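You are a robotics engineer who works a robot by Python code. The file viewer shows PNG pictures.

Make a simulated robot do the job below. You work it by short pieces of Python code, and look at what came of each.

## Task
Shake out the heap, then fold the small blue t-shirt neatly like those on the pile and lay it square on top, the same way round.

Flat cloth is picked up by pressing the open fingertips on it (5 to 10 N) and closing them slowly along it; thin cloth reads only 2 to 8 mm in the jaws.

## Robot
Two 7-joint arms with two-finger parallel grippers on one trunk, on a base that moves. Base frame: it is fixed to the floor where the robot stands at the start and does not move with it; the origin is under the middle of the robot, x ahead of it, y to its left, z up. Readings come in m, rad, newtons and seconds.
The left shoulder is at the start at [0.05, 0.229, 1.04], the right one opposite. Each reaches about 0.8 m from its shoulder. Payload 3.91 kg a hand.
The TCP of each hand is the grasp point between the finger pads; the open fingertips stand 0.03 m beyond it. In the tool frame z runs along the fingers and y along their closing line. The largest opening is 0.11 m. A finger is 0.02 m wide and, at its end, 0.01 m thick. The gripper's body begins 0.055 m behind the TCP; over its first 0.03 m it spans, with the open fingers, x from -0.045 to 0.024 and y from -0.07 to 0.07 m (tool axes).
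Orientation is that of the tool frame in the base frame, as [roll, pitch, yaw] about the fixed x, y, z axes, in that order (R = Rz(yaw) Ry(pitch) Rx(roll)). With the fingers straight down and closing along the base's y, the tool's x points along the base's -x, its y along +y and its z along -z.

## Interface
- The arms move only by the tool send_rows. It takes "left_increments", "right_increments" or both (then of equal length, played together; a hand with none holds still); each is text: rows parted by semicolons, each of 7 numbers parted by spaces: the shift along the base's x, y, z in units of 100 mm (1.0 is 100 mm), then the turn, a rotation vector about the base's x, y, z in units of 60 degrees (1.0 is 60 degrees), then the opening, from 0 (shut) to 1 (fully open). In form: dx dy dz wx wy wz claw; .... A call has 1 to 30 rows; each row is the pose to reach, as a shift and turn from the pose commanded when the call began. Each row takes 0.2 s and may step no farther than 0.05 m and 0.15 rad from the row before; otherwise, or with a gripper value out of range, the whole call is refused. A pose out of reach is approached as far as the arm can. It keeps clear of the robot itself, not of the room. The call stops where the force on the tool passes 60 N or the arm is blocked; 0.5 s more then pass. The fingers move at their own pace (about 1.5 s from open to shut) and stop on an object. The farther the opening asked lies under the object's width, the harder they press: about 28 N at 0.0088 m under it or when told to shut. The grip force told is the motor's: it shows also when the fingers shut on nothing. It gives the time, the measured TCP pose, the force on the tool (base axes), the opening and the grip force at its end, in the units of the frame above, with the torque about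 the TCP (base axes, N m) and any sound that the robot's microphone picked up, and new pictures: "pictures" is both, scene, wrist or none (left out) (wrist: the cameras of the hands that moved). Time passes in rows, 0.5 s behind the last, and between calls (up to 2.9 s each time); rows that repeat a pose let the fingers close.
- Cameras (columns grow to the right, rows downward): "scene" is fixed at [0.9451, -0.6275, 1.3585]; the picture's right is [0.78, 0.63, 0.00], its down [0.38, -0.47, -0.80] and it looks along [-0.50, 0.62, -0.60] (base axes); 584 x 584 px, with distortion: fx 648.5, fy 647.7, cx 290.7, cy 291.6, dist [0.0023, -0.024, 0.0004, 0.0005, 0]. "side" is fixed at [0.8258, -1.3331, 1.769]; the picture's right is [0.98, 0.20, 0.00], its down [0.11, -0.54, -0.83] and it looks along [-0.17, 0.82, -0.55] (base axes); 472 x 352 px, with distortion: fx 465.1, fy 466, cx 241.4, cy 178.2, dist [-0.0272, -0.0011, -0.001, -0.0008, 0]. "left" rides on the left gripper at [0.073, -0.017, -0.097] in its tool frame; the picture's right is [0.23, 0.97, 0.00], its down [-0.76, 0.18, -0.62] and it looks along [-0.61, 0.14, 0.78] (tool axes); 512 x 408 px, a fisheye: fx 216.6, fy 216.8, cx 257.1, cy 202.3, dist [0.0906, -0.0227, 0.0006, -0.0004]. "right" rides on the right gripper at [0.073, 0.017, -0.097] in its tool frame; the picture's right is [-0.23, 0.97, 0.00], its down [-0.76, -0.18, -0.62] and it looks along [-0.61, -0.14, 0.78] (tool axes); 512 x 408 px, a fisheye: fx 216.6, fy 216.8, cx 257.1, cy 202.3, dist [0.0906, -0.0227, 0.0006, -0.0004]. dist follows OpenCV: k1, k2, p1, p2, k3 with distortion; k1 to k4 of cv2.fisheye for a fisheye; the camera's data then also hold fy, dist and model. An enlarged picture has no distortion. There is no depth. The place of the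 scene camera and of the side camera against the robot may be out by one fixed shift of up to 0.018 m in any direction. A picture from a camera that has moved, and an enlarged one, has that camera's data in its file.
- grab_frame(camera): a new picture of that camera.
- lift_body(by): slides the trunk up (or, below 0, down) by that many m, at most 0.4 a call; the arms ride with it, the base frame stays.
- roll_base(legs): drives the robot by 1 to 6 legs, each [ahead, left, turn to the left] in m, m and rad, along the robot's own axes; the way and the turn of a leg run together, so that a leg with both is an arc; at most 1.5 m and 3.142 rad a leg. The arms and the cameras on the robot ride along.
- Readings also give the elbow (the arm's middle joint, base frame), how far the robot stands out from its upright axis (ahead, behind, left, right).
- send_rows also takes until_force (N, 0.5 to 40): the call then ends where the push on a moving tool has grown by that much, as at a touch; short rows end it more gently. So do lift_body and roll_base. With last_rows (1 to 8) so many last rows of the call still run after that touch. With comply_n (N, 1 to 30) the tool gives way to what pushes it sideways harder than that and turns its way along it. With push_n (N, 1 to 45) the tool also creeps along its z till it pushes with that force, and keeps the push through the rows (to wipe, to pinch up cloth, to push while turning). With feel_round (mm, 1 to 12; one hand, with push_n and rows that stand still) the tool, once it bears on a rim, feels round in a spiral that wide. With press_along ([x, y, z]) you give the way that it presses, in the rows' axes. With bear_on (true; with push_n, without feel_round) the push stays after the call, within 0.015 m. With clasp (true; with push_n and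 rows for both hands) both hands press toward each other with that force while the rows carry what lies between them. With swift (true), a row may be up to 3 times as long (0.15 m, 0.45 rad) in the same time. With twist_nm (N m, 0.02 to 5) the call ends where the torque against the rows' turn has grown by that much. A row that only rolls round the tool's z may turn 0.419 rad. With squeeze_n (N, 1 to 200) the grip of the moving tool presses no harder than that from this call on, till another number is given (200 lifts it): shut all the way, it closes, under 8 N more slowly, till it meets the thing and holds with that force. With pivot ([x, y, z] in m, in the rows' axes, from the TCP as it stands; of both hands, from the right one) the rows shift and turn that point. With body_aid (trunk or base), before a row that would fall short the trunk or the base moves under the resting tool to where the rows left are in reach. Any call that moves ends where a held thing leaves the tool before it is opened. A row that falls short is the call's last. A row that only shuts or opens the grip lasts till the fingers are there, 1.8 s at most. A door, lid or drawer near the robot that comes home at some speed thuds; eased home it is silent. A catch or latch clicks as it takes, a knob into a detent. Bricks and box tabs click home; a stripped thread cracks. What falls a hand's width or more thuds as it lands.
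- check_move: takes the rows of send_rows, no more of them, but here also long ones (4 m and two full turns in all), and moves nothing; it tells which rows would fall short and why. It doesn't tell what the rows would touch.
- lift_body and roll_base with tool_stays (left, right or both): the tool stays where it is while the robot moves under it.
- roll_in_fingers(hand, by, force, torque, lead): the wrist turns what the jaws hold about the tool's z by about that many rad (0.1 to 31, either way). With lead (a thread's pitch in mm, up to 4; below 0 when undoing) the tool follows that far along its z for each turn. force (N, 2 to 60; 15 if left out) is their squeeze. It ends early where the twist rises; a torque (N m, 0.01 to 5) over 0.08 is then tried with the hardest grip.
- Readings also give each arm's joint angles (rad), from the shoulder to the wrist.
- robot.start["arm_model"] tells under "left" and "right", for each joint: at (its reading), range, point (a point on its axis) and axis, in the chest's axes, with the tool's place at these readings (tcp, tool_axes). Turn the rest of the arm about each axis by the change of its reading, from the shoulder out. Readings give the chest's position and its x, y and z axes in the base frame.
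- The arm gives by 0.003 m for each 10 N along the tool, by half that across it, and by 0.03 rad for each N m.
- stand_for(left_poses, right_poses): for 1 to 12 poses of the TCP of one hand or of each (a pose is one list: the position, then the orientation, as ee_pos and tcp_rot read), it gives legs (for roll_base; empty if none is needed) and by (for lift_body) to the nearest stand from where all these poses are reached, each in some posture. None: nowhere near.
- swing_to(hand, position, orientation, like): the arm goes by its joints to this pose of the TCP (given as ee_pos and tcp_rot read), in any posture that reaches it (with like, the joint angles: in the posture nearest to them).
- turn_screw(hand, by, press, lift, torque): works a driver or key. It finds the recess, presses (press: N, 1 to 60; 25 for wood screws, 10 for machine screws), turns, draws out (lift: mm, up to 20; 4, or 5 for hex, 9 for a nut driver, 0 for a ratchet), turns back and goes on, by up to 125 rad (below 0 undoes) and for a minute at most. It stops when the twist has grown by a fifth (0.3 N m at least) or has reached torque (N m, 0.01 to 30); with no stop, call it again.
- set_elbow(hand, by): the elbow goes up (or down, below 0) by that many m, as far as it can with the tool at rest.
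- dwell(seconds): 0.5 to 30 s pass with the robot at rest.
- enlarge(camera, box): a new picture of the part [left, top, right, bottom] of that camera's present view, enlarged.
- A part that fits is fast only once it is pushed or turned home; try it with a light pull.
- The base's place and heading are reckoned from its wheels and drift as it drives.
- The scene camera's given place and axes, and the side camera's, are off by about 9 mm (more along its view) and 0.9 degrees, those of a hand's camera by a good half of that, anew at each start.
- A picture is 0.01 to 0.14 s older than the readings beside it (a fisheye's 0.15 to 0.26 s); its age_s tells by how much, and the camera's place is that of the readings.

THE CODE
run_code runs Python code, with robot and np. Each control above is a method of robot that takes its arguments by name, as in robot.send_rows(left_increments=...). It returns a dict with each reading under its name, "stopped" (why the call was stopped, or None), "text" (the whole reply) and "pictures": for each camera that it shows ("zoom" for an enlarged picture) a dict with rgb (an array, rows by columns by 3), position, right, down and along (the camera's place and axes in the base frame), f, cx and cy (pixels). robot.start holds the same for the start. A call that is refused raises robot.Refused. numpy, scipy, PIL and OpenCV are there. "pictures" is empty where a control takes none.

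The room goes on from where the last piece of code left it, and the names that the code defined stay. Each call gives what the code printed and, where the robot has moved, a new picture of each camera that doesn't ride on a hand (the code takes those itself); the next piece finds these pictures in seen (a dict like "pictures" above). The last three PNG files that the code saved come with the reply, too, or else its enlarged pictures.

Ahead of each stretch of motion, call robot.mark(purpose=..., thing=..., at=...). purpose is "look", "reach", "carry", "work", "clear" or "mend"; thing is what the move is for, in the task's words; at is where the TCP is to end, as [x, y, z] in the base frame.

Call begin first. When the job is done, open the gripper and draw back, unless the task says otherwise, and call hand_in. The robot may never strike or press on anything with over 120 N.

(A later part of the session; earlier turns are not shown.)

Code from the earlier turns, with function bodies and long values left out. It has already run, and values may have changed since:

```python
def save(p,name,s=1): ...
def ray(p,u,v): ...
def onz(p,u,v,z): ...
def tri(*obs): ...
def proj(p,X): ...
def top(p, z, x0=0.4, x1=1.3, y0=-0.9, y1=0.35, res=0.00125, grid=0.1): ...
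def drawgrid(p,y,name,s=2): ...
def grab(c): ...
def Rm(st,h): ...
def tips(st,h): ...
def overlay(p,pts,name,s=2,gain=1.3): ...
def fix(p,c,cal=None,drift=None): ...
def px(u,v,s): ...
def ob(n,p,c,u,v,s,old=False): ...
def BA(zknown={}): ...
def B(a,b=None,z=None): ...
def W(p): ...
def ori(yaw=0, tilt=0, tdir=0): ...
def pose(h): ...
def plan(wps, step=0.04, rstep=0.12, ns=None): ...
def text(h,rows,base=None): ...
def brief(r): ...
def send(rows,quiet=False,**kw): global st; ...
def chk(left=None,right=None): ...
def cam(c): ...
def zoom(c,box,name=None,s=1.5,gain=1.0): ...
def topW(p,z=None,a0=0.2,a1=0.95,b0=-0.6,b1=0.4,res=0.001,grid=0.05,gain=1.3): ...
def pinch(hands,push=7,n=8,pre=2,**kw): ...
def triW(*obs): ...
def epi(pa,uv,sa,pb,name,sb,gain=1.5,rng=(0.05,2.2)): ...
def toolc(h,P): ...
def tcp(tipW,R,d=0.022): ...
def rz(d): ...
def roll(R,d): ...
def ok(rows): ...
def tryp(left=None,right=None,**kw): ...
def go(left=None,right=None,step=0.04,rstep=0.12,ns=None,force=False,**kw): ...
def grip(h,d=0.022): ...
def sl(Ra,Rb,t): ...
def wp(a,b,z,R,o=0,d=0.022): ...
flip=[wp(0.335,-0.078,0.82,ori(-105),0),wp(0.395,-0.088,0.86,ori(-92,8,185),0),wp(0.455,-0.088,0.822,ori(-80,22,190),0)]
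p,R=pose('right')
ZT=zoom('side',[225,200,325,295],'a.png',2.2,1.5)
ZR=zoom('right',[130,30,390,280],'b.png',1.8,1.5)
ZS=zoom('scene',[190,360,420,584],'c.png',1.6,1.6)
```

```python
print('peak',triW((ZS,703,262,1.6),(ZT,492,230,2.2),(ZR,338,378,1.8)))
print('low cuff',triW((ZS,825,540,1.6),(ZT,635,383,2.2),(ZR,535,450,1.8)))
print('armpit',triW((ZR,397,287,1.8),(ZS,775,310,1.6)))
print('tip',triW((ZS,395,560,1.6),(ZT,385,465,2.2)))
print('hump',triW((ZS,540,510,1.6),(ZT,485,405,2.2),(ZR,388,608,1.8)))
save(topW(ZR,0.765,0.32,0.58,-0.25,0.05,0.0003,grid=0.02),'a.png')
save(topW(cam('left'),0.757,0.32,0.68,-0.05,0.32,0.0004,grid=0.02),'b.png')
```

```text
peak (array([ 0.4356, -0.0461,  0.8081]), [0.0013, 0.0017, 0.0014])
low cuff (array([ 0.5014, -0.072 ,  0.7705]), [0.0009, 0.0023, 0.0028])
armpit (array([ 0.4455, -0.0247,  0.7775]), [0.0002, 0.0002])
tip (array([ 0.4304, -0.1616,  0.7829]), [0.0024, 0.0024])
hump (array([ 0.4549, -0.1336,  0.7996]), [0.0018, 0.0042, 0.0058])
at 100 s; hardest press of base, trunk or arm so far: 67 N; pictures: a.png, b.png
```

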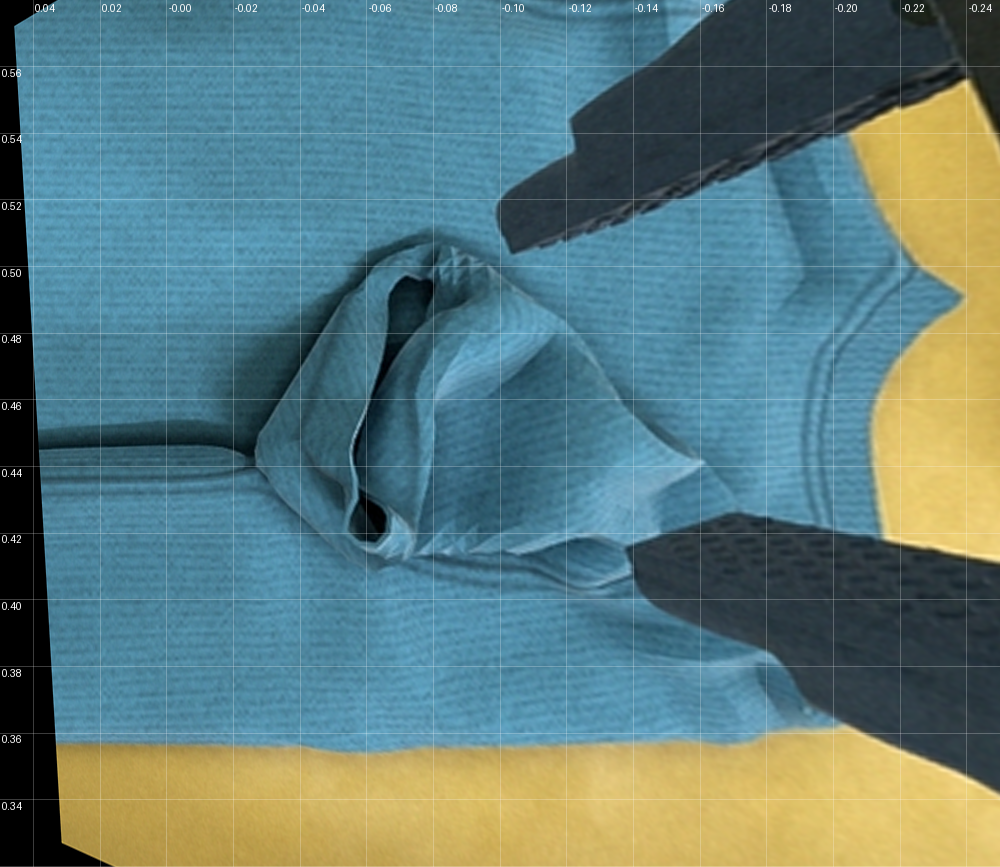

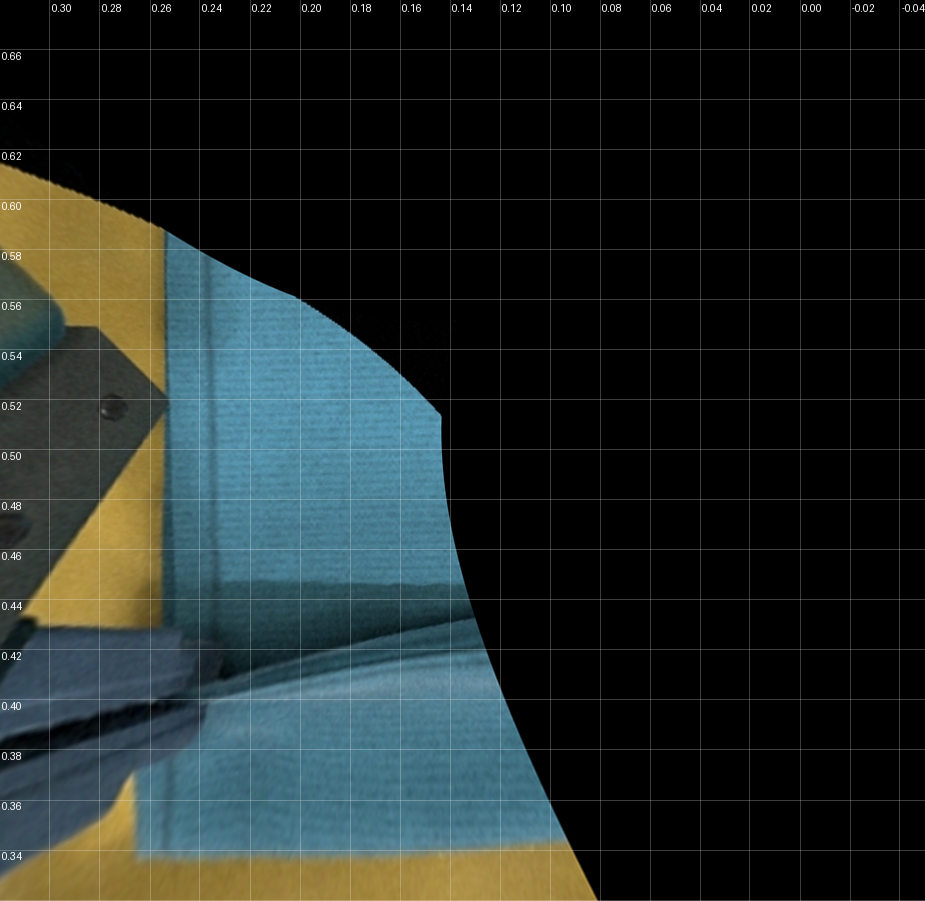

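```python
Rp=ori(-25);pk=B(0.439,-0.047,0.821)
robot.mark(purpose='work',thing='smooth the near sleeve',at=B(0.505,-0.062,0.80).tolist())
go(right=[(pk+[0,0,0.04],Rp,.36),(pk,Rp,.36),(pk,Rp,0)],step=0.025)
ZS=zoom('scene',[190,360,420,584],'a.png',1.3,1.6)
```

```text
t=103.3 stopped=None
 left W[0.4377 0.2321 0.7973] gap 0.0025 grip 28.0 F[0.0, 0.2, -0.5] elbowW[0.3  0.36 1.02] q[ 1.5   0.88 -1.76  1.42 -1.24  1.9  -1.01]
 right W[ 0.4382 -0.0472  0.8214] gap 0.0032 grip 27.7 F[0.1, 0.0, 0.2] elbowW[ 0.38 -0.32  1.12] q[ 1.87  0.06 -1.98  1.62 -1.28  1.18 -1.27]
 chest [ 0.033 -0.09   1.038]
right joints allow a turn about the tool's z of: [4.538, -1.745]
hardest press of base, trunk or arm so far: 67 N
stops so far: 1
at 103 s; hardest press of base, trunk or arm so far: 67 N; pictures: scene, side, a.png
```

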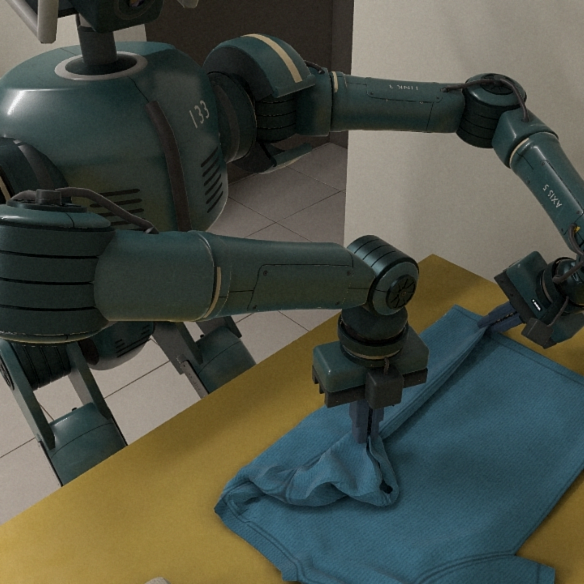

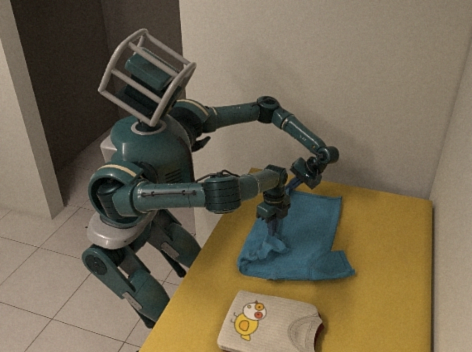

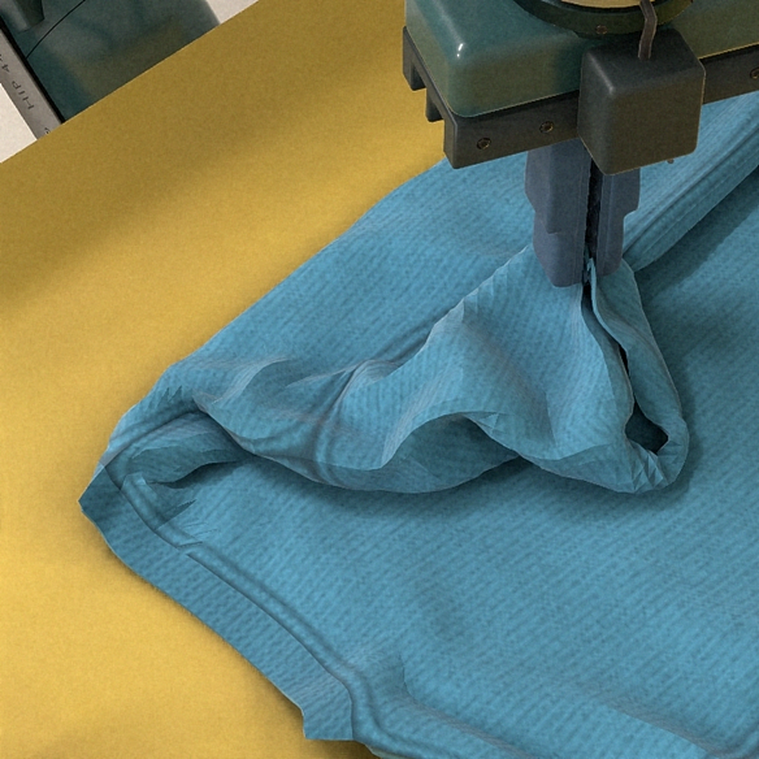

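```python
go(right=[wp(0.468,-0.050,0.797,ori(-15,12,180),0,0.03),wp(0.492,-0.053,0.775,ori(-5,24,180),0,0.03)],step=0.015)
ZT=zoom('side',[225,200,325,295],'a.png',2,1.5)
ZS=zoom('scene',[190,360,420,584],'c.png',1.5,1.6)
```

```text
t=105.1 stopped=None
 left W[0.4377 0.2321 0.7974] gap 0.0025 grip 28.1 F[0.1, -0.2, -0.5] elbowW[0.3  0.36 1.02] q[ 1.5   0.88 -1.75  1.42 -1.24  1.9  -1.01]
 right W[ 0.5044 -0.0524  0.8016] gap 0.0032 grip 28.4 F[0.1, 0.7, 1.3] elbowW[ 0.39 -0.28  1.04] q[ 1.58 -0.08 -1.87  0.87 -1.03  1.61 -2.16]
 chest [ 0.033 -0.09   1.038]
right joints allow a turn about the tool's z of: [5.411, -0.873]
hardest press of base, trunk or arm so far: 67 N
stops so far: 1
at 105 s; hardest press of base, trunk or arm so far: 67 N; pictures: scene, side, a.png, c.png
```

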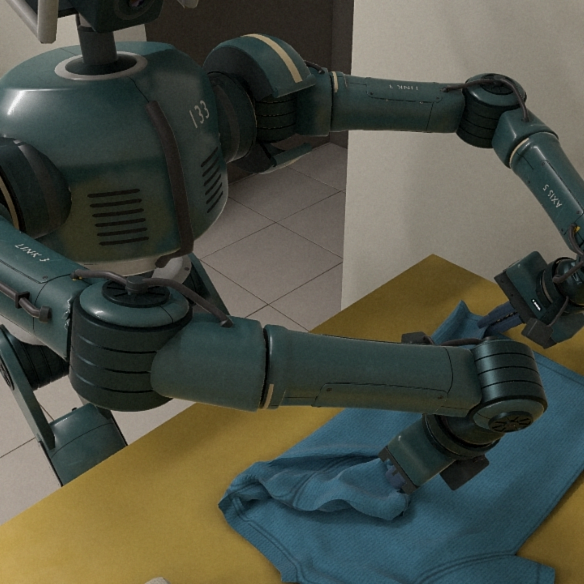

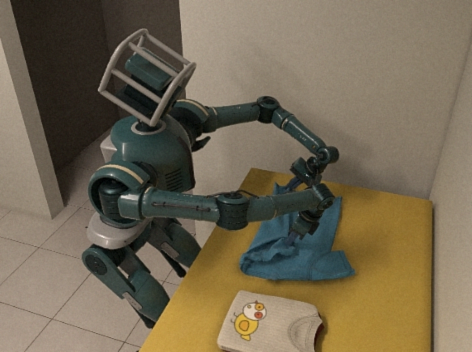

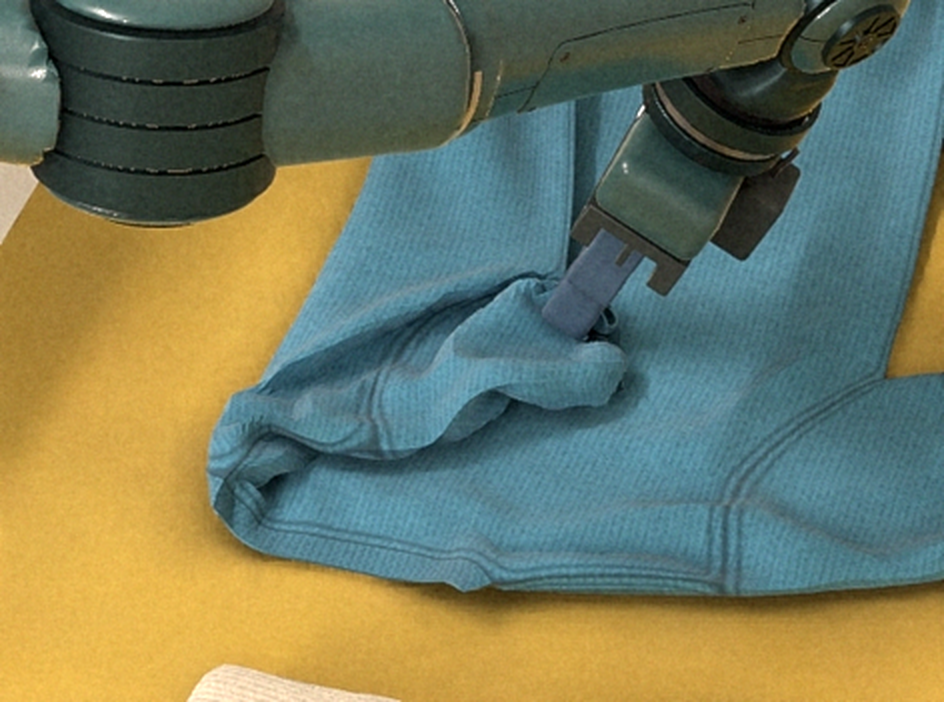

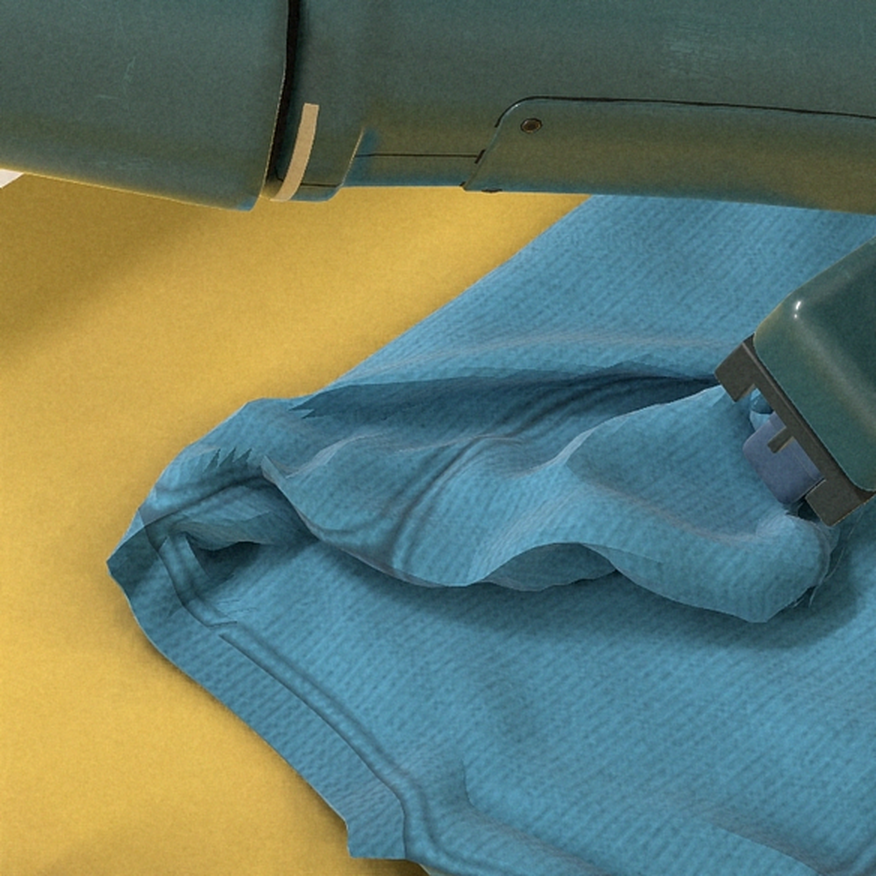

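```python
ZT=zoom('side',[225,170,375,295],None)
save(topW(ZT,0.76,0.25,0.75,-0.28,0.32,0.0006),'a.png')
Rh=cam('right');save(Rh,'r.png',2)
save(topW(Rh,0.76,0.25,0.75,-0.28,0.32,0.0006),'b.png')
```

```text
at 105 s; hardest press of base, trunk or arm so far: 67 N; pictures: a.png, r.png, b.png
```

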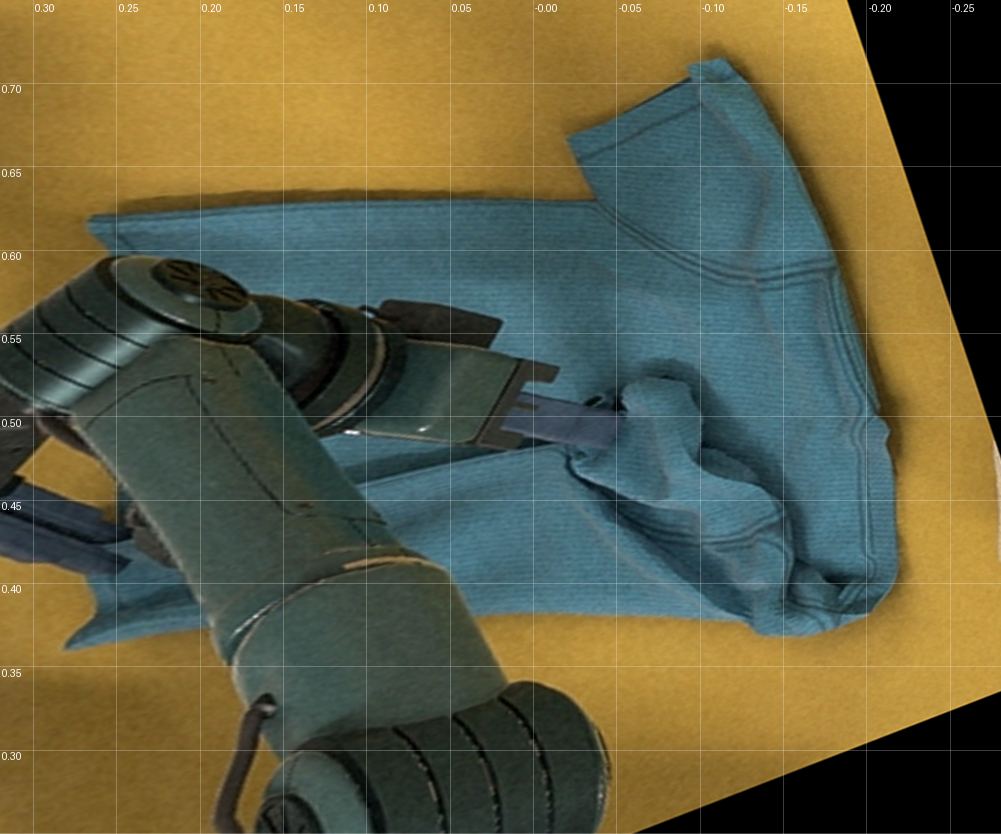

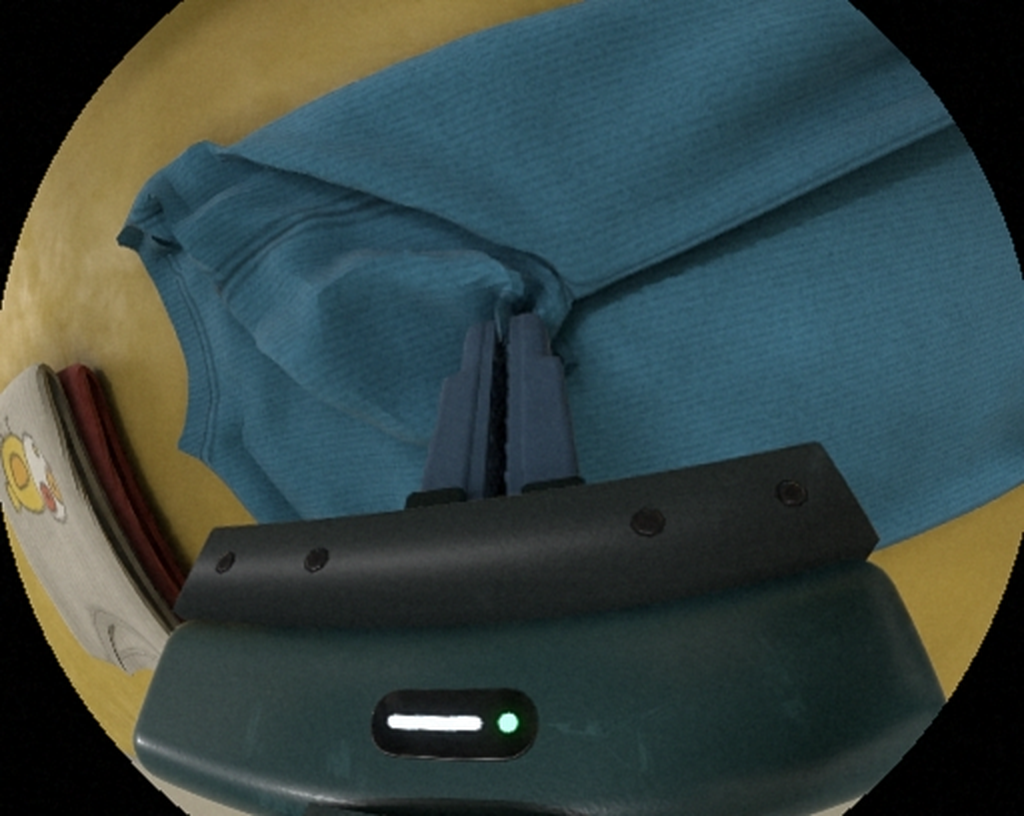

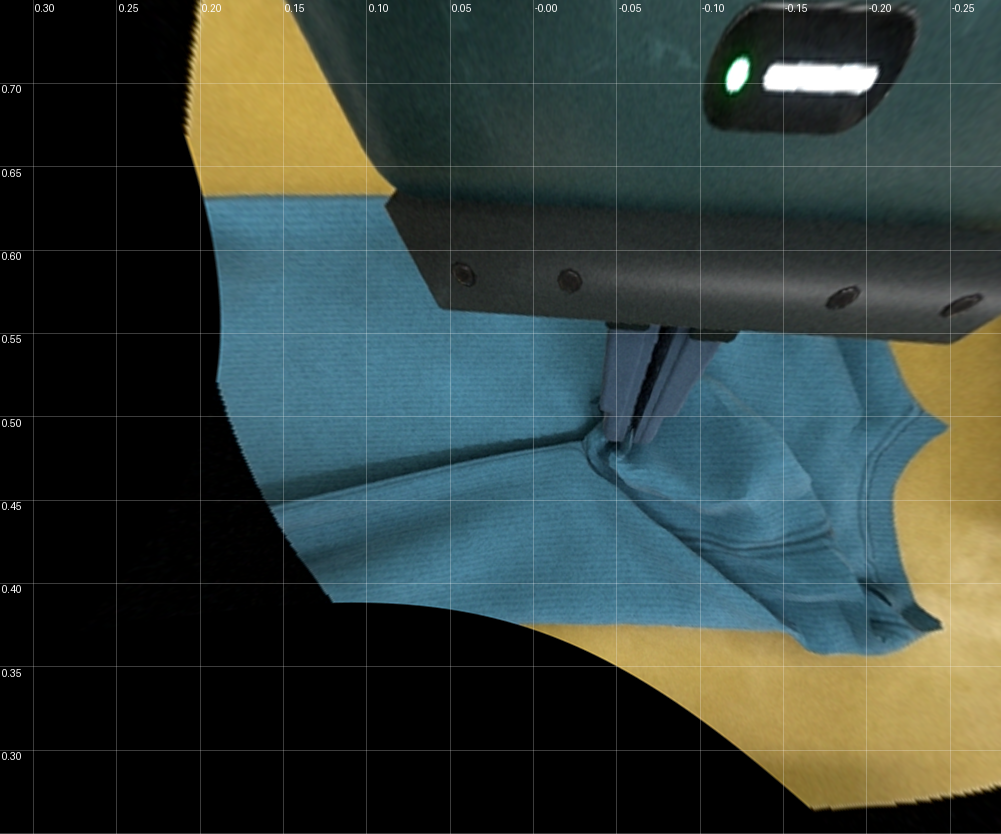

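```python
robot.mark(purpose='mend',thing='near fold of the t-shirt',at=B(0.465,-0.03,0.805).tolist())
Rw=[wp(0.465,-0.045,0.825,ori(-10,12,180),0,0.03),wp(0.39,-0.04,0.845,ori(-15,0,180),0,0.03),wp(0.365,-0.036,0.835,ori(-15,0,180),0,0.03),wp(0.42,-0.03,0.82,ori(-10,12,180),0,0.03),wp(0.455,-0.028,0.780,ori(-5,28,190),0,0.03)]
Rl=pose('left')[1]
Lw=[wp(0.415,0.234,0.795,ori(90,32,180)),wp(0.375,0.236,0.808,ori(90,15,180)),wp(0.36,0.236,0.808,ori(90,10,180)),wp(0.392,0.236,0.80,ori(90,25,180)),wp(0.417,0.234,0.776,ori(90,40,180))]
go(left=Lw,right=Rw,step=0.02)
ZT=zoom('side',[225,170,375,295],'c.png',2.2,1.5)
save(topW(ZT,0.76,0.25,0.75,-0.28,0.32,0.0006),'a.png')
Rh=cam('right');save(Rh,'r.png',2)
```

```text
t=109.7 stopped=None
 left W[0.4308 0.2343 0.7931] gap 0.0025 grip 28.2 F[-0.2, -0.3, 0.6] elbowW[0.3  0.37 1.02] q[ 1.5   0.88 -1.79  1.42 -1.22  1.89 -1.02]
 right W[ 0.469  -0.0259  0.8069] gap 0.0030 grip 27.9 F[0.1, 0.1, 1.8] elbowW[ 0.38 -0.25  1.04] q[ 1.59 -0.17 -1.89  0.88 -0.99  1.67 -2.07]
 chest [ 0.033 -0.09   1.041]
left joints allow a turn about the tool's z of: [1.92, -4.189]
right joints allow a turn about the tool's z of: [5.236, -0.873]
hardest press of base, trunk or arm so far: 67 N
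stops so far: 1
at 110 s; hardest press of base, trunk or arm so far: 67 N; pictures: scene, side, c.png, a.png, r.png
```

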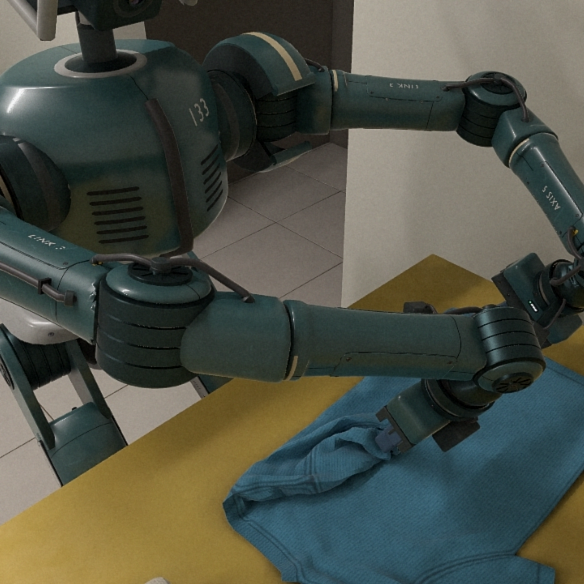

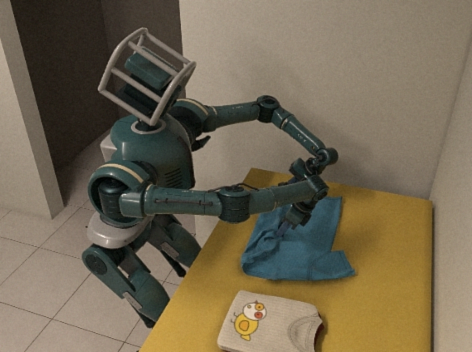

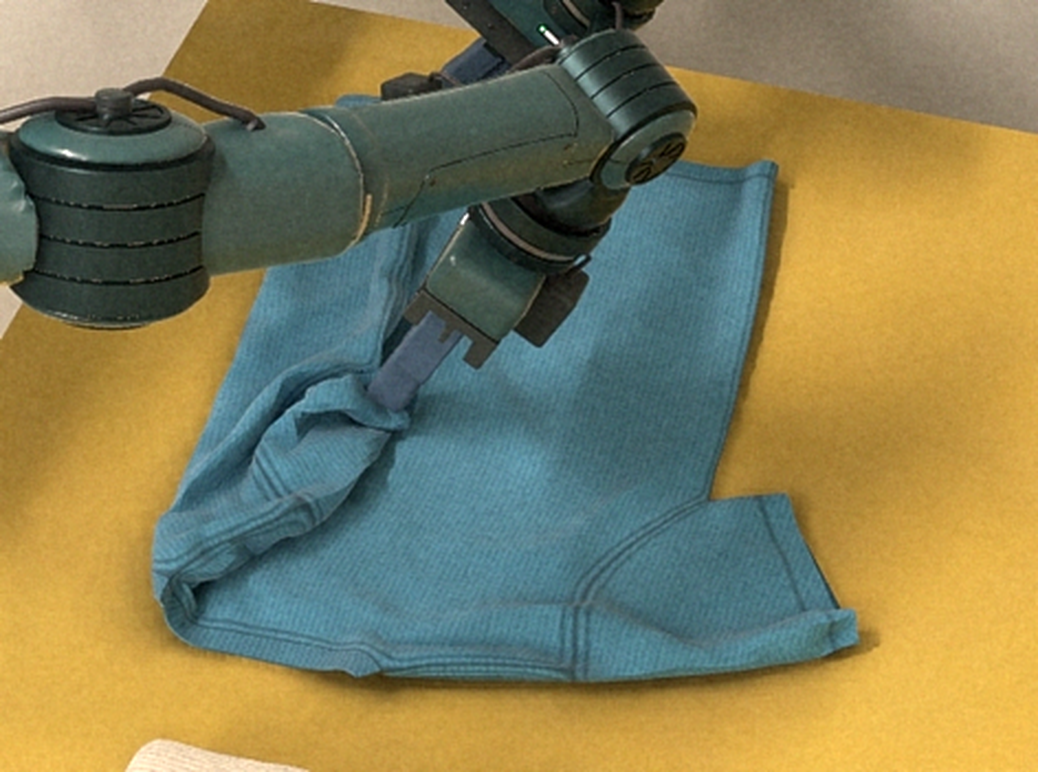

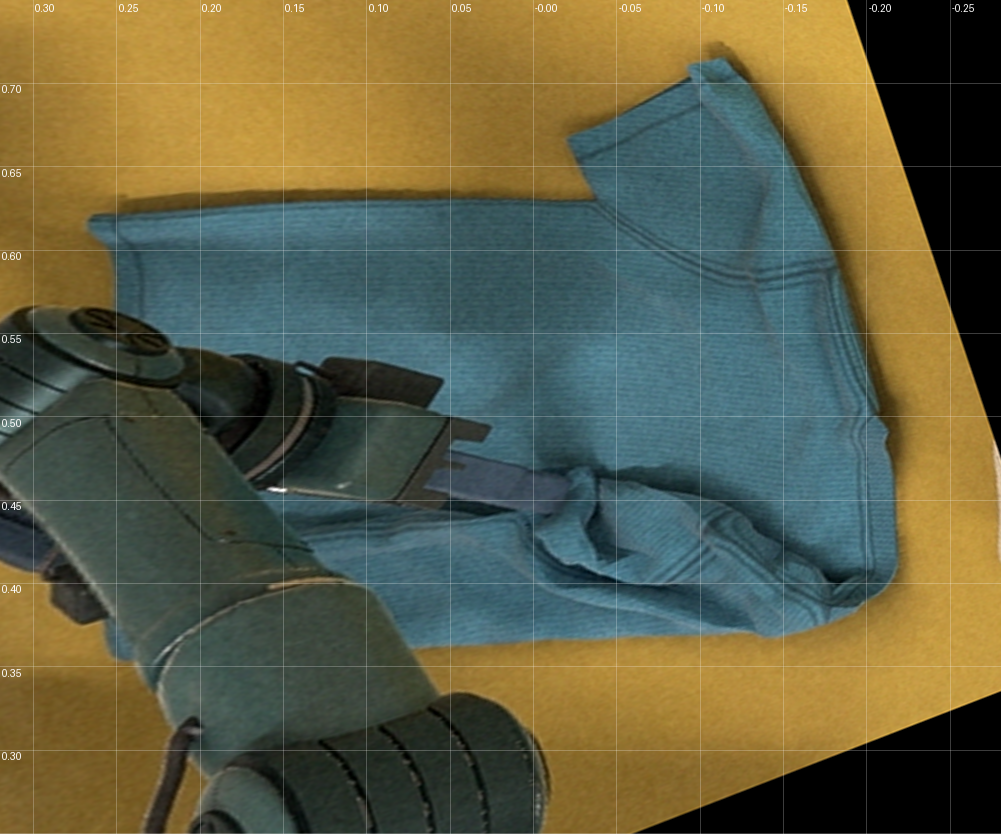

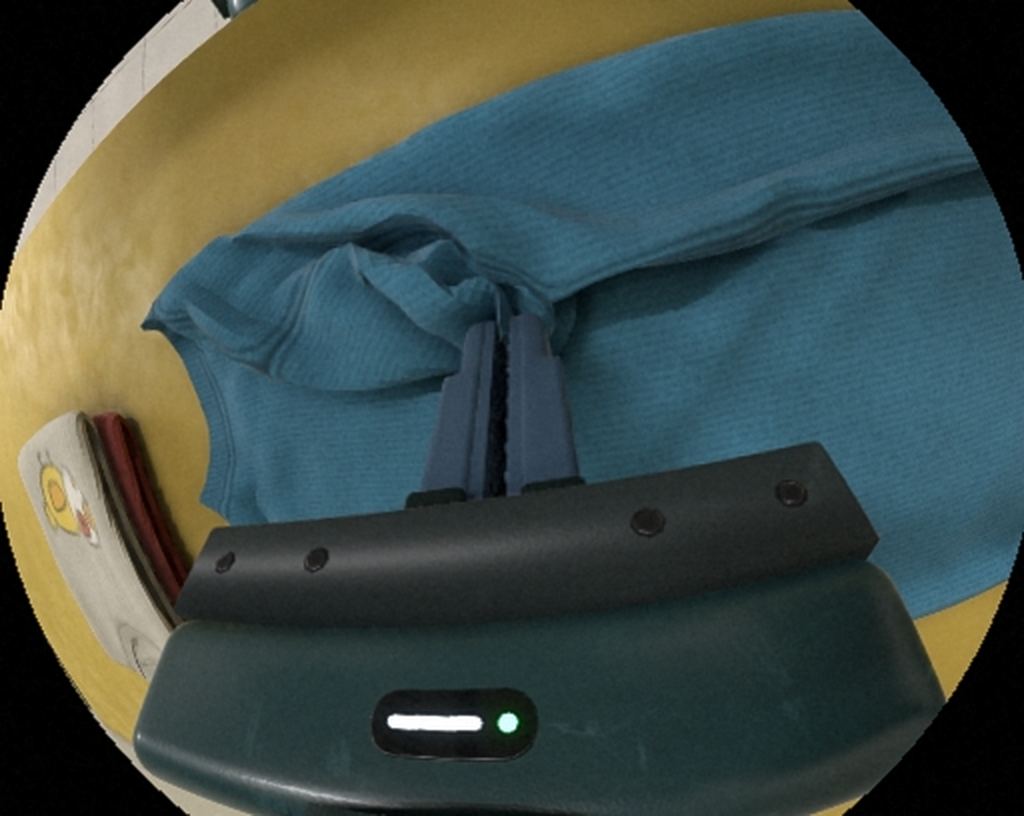

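```python
Rw=[wp(0.44,-0.05,0.84,ori(-15,12,180),0,0.03),wp(0.37,-0.075,0.875,ori(-20,0,180),0,0.03),wp(0.30,-0.085,0.86,ori(-20,12,20),0,0.03)]
Lw=[wp(0.405,0.234,0.80,ori(90,30,180)),wp(0.36,0.234,0.815,ori(90,12,180)),wp(0.32,0.234,0.80,ori(90,4,-90))]
robot.mark(purpose='mend',thing='near sleeve of the t-shirt',at=Rw[-1][0].tolist())
go(left=Lw,right=Rw,step=0.02)
ZT=zoom('side',[215,190,325,295],'a.png',2.2,1.5)
ZS=zoom('scene',[150,330,400,584],'b.png',1.7,1.6)
Rh=cam('right');save(Rh,'r.png',2)
```

```text
t=113.1 stopped=None
 left W[0.3199 0.2345 0.8224] gap 0.0025 grip 27.9 F[-0.2, -2.8, 0.2] elbowW[0.1  0.45 1.04] q[ 1.58  1.59 -1.7   2.38 -1.59  1.44 -0.79]
 right W[ 0.2933 -0.0866  0.8892] gap 0.0032 grip 28.3 F[0.4, 3.3, -1.0] elbowW[ 0.33 -0.35  1.22] q[ 2.23  0.16 -1.88  2.31 -1.4   1.04 -0.74]
 chest [ 0.033 -0.09   1.039]
left joints allow a turn about the tool's z of: [2.094, -3.665]
right joints allow a turn about the tool's z of: [4.189, -2.269]
hardest press of base, trunk or arm so far: 67 N
stops so far: 1
at 113 s; hardest press of base, trunk or arm so far: 67 N; pictures: scene, side, a.png, b.png, r.png
```

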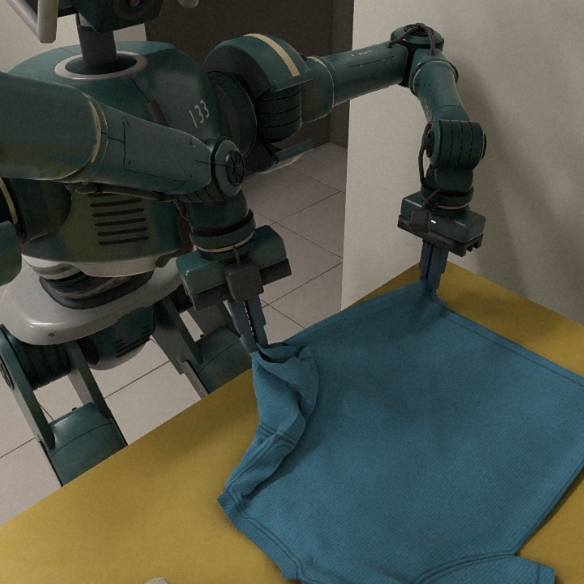

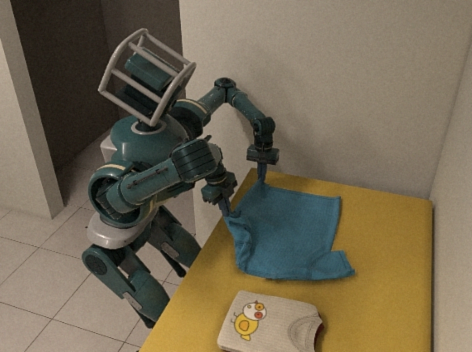

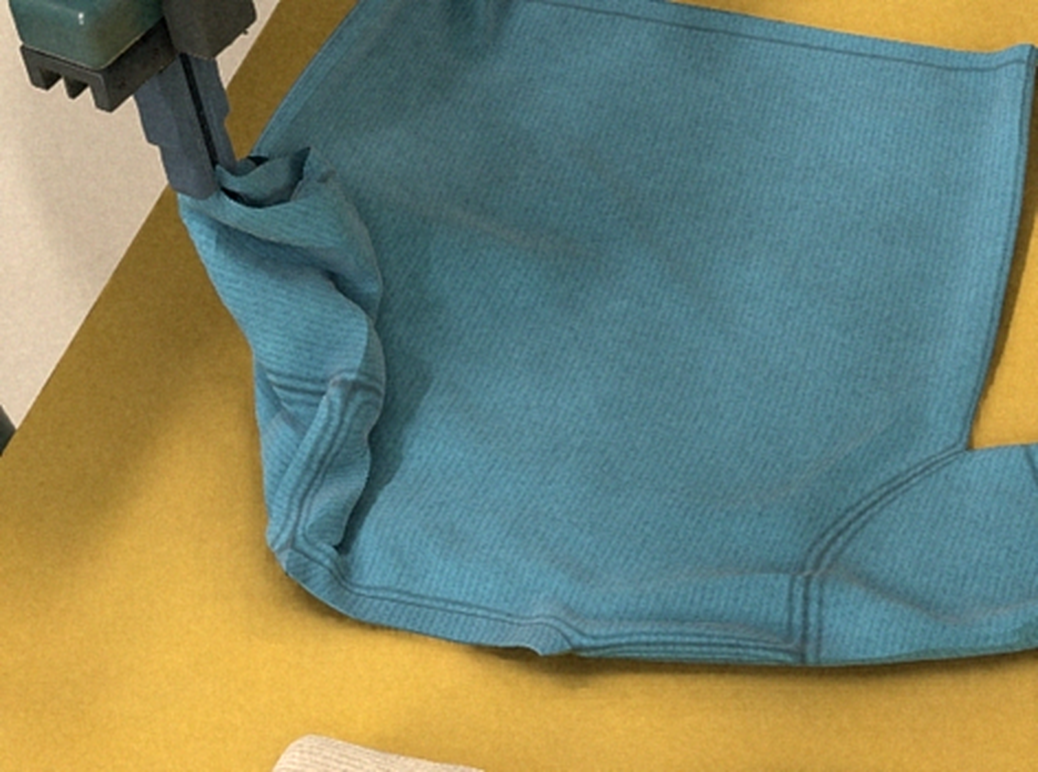

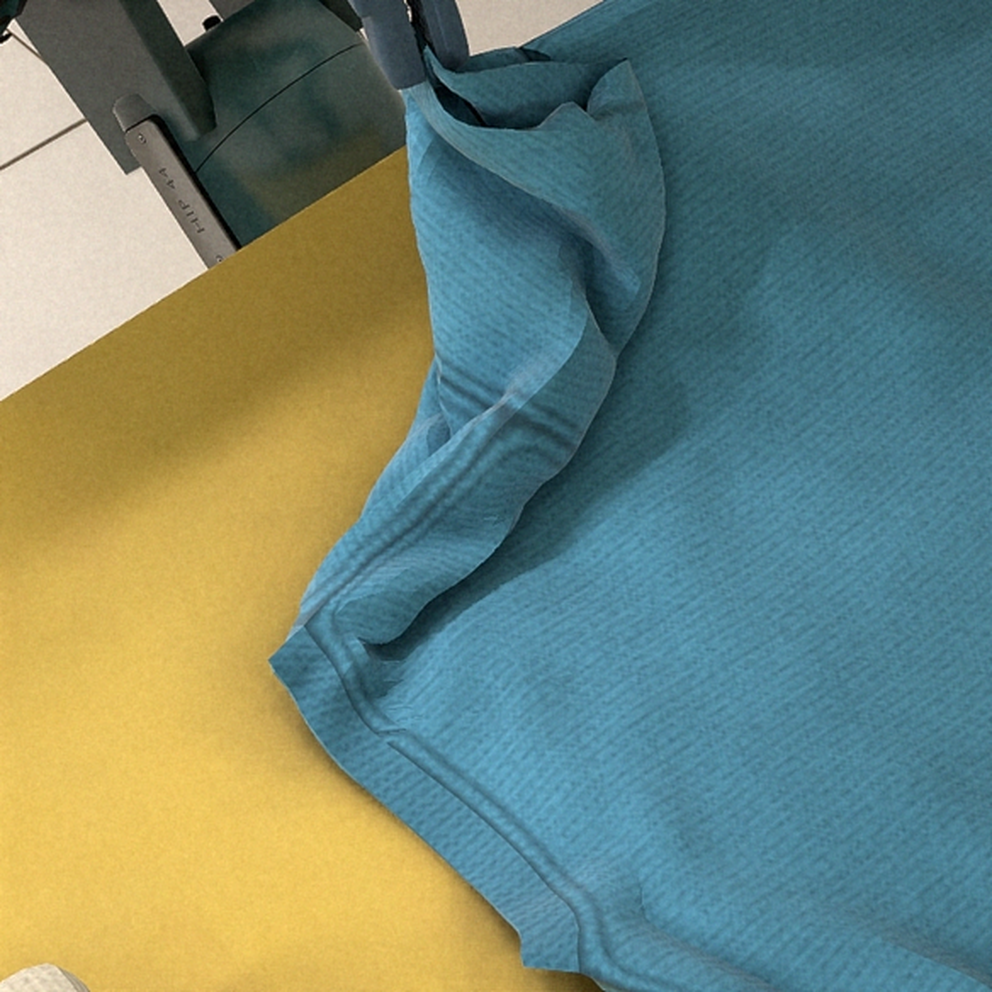

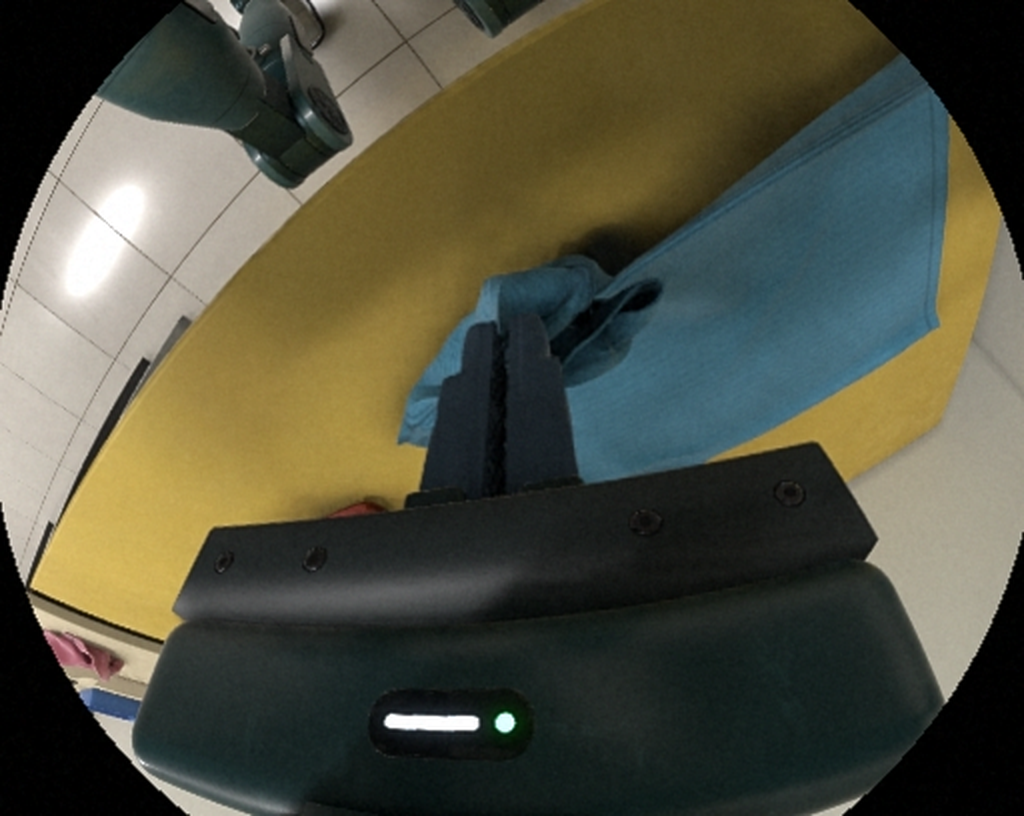

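```python
Rw=[wp(0.30,-0.06,0.858,ori(-60,6,20),0,0.03),wp(0.295,-0.05,0.845,ori(-118,5,0),0,0.03)]
go(right=Rw,step=0.02,rstep=0.13)
ZT=zoom('side',[215,190,325,295],'a.png',2.2,1.5)
ZS=zoom('scene',[150,330,400,584],'b.png',1.7,1.6)
Rh=cam('right');save(Rh,'r.png',2)
```

```text
t=116.7 stopped=None
 left W[0.3204 0.2348 0.8222] gap 0.0025 grip 27.8 F[-0.3, -0.5, -0.6] elbowW[0.1  0.45 1.04] q[ 1.58  1.59 -1.7   2.38 -1.6   1.44 -0.78]
 right W[ 0.2927 -0.0507  0.8743] gap 0.0030 grip 28.2 F[0.2, 0.5, 0.1] elbowW[ 0.31 -0.28  1.25] q[ 2.34 -0.06 -2.    2.12 -1.09  0.89  0.76]
 chest [ 0.033 -0.09   1.04 ]
right joints allow a turn about the tool's z of: [1.92, -3.84]
hardest press of base, trunk or arm so far: 67 N
stops so far: 1
at 118 s; hardest press of base, trunk or arm so far: 67 N; pictures: scene, side, a.png, b.png, r.png
```

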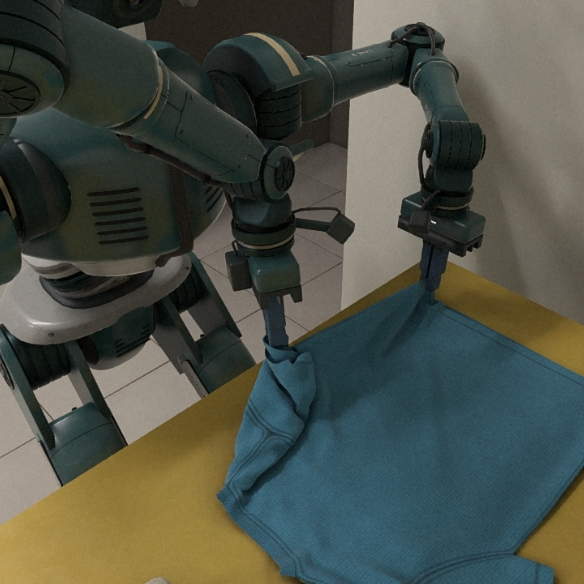

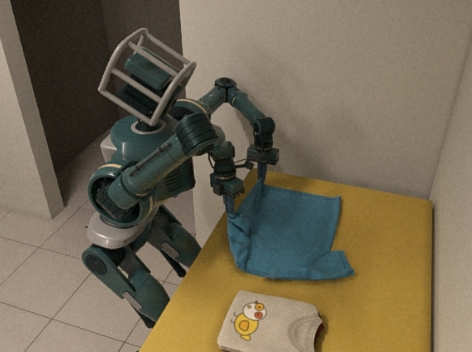

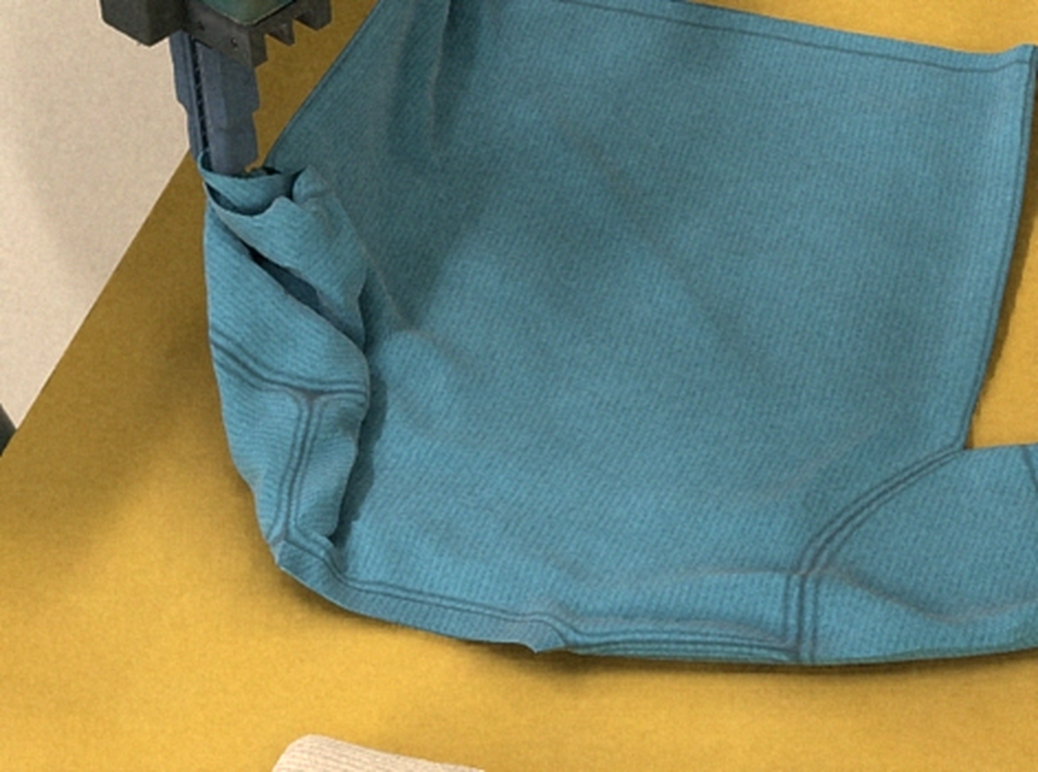

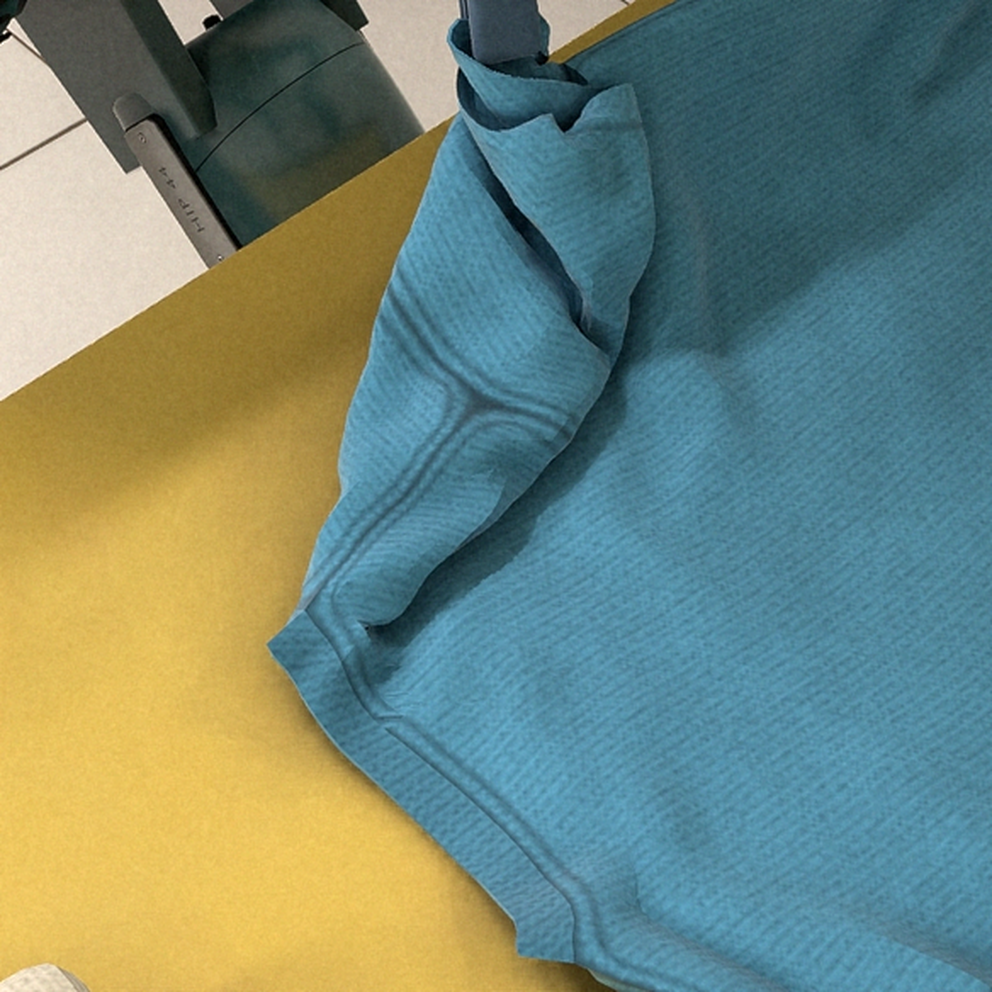

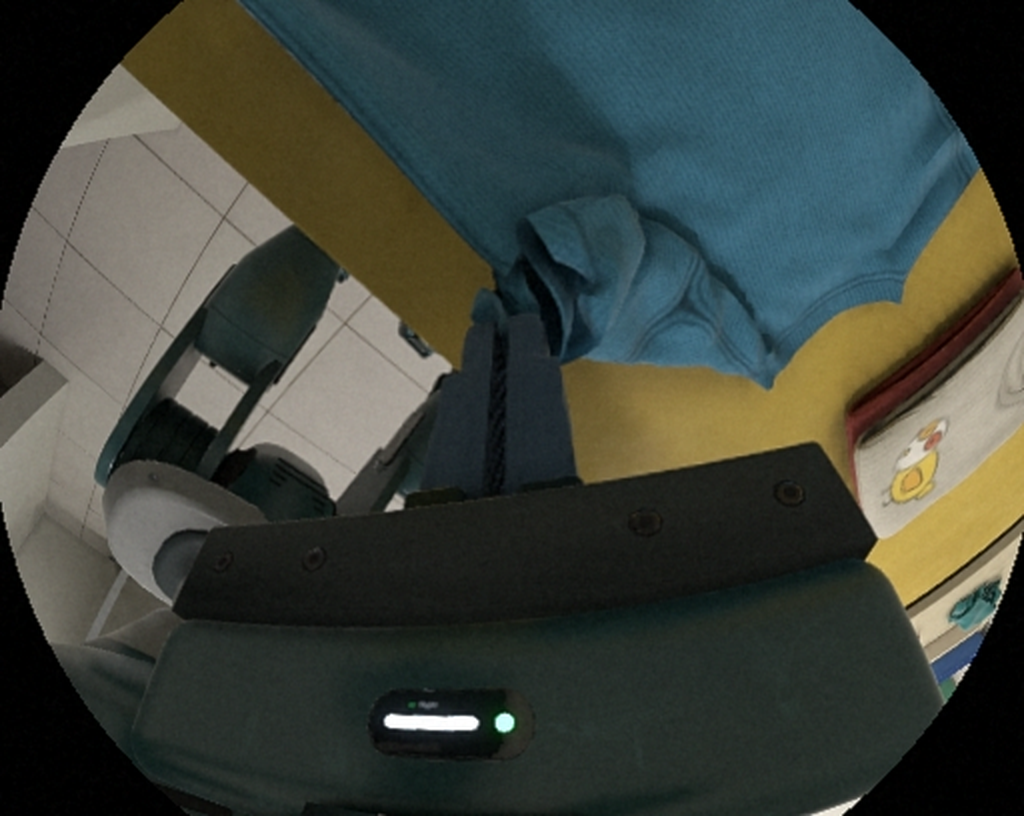

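```python
Rq=ori(-100,0,0)
for a in(0.262,0.27,0.28):
    o,t,_=tryp(right=[wp(a+0.01,-0.035,0.81,ori(-110,2,0),0,0.03),wp(a,-0.028,0.768,Rq,0,0.03)]);print(a,t[:200])
    if o: break
e=wp(a,-0.028,0.768,Rq,0,0.03)
go(left=[wp(0.312,0.234,0.79,ori(90,4,-90)),wp(0.305,0.234,0.778,ori(90,4,-90))],right=[wp(a+0.01,-0.035,0.81,ori(-110,2,0),0,0.03),e],step=0.02,quiet=True)
go(right=[(e[0],Rq,.14),(e[0]+[0,0,0.035],Rq,.2),(B(0.30,-0.05,0.885),ori(-85),.35)],step=0.03)
ZT=zoom('side',[215,190,325,295],'a.png',2.2,1.5)
ZS=zoom('scene',[150,330,400,584],'b.png',1.7,1.6)
ZR=zoom('right',[130,30,390,280],'c.png',1.9,1.5)
```

```text
0.262 every row is in reach
t=124.5 stopped=None
 left W[0.3044 0.2364 0.7999] gap 0.0025 grip 28.0 F[0.1, 0.2, -0.2] elbowW[0.08 0.45 1.03] q[ 1.52  1.64 -1.74  2.42 -1.68  1.38 -0.78]
 right W[ 0.2996 -0.05    0.885 ] gap 0.0382 grip 0.1 F[0.0, 0.3, 0.3] elbowW[ 0.34 -0.31  1.22] q[ 2.2   0.04 -1.91  2.06 -1.09  1.05  0.11]
 chest [ 0.033 -0.09   1.039]
right joints allow a turn about the tool's z of: [2.793, -3.142]
hardest press of base, trunk or arm so far: 67 N
stops so far: 1
at 124 s; hardest press of base, trunk or arm so far: 67 N; pictures: scene, side, a.png, b.png, c.png
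```

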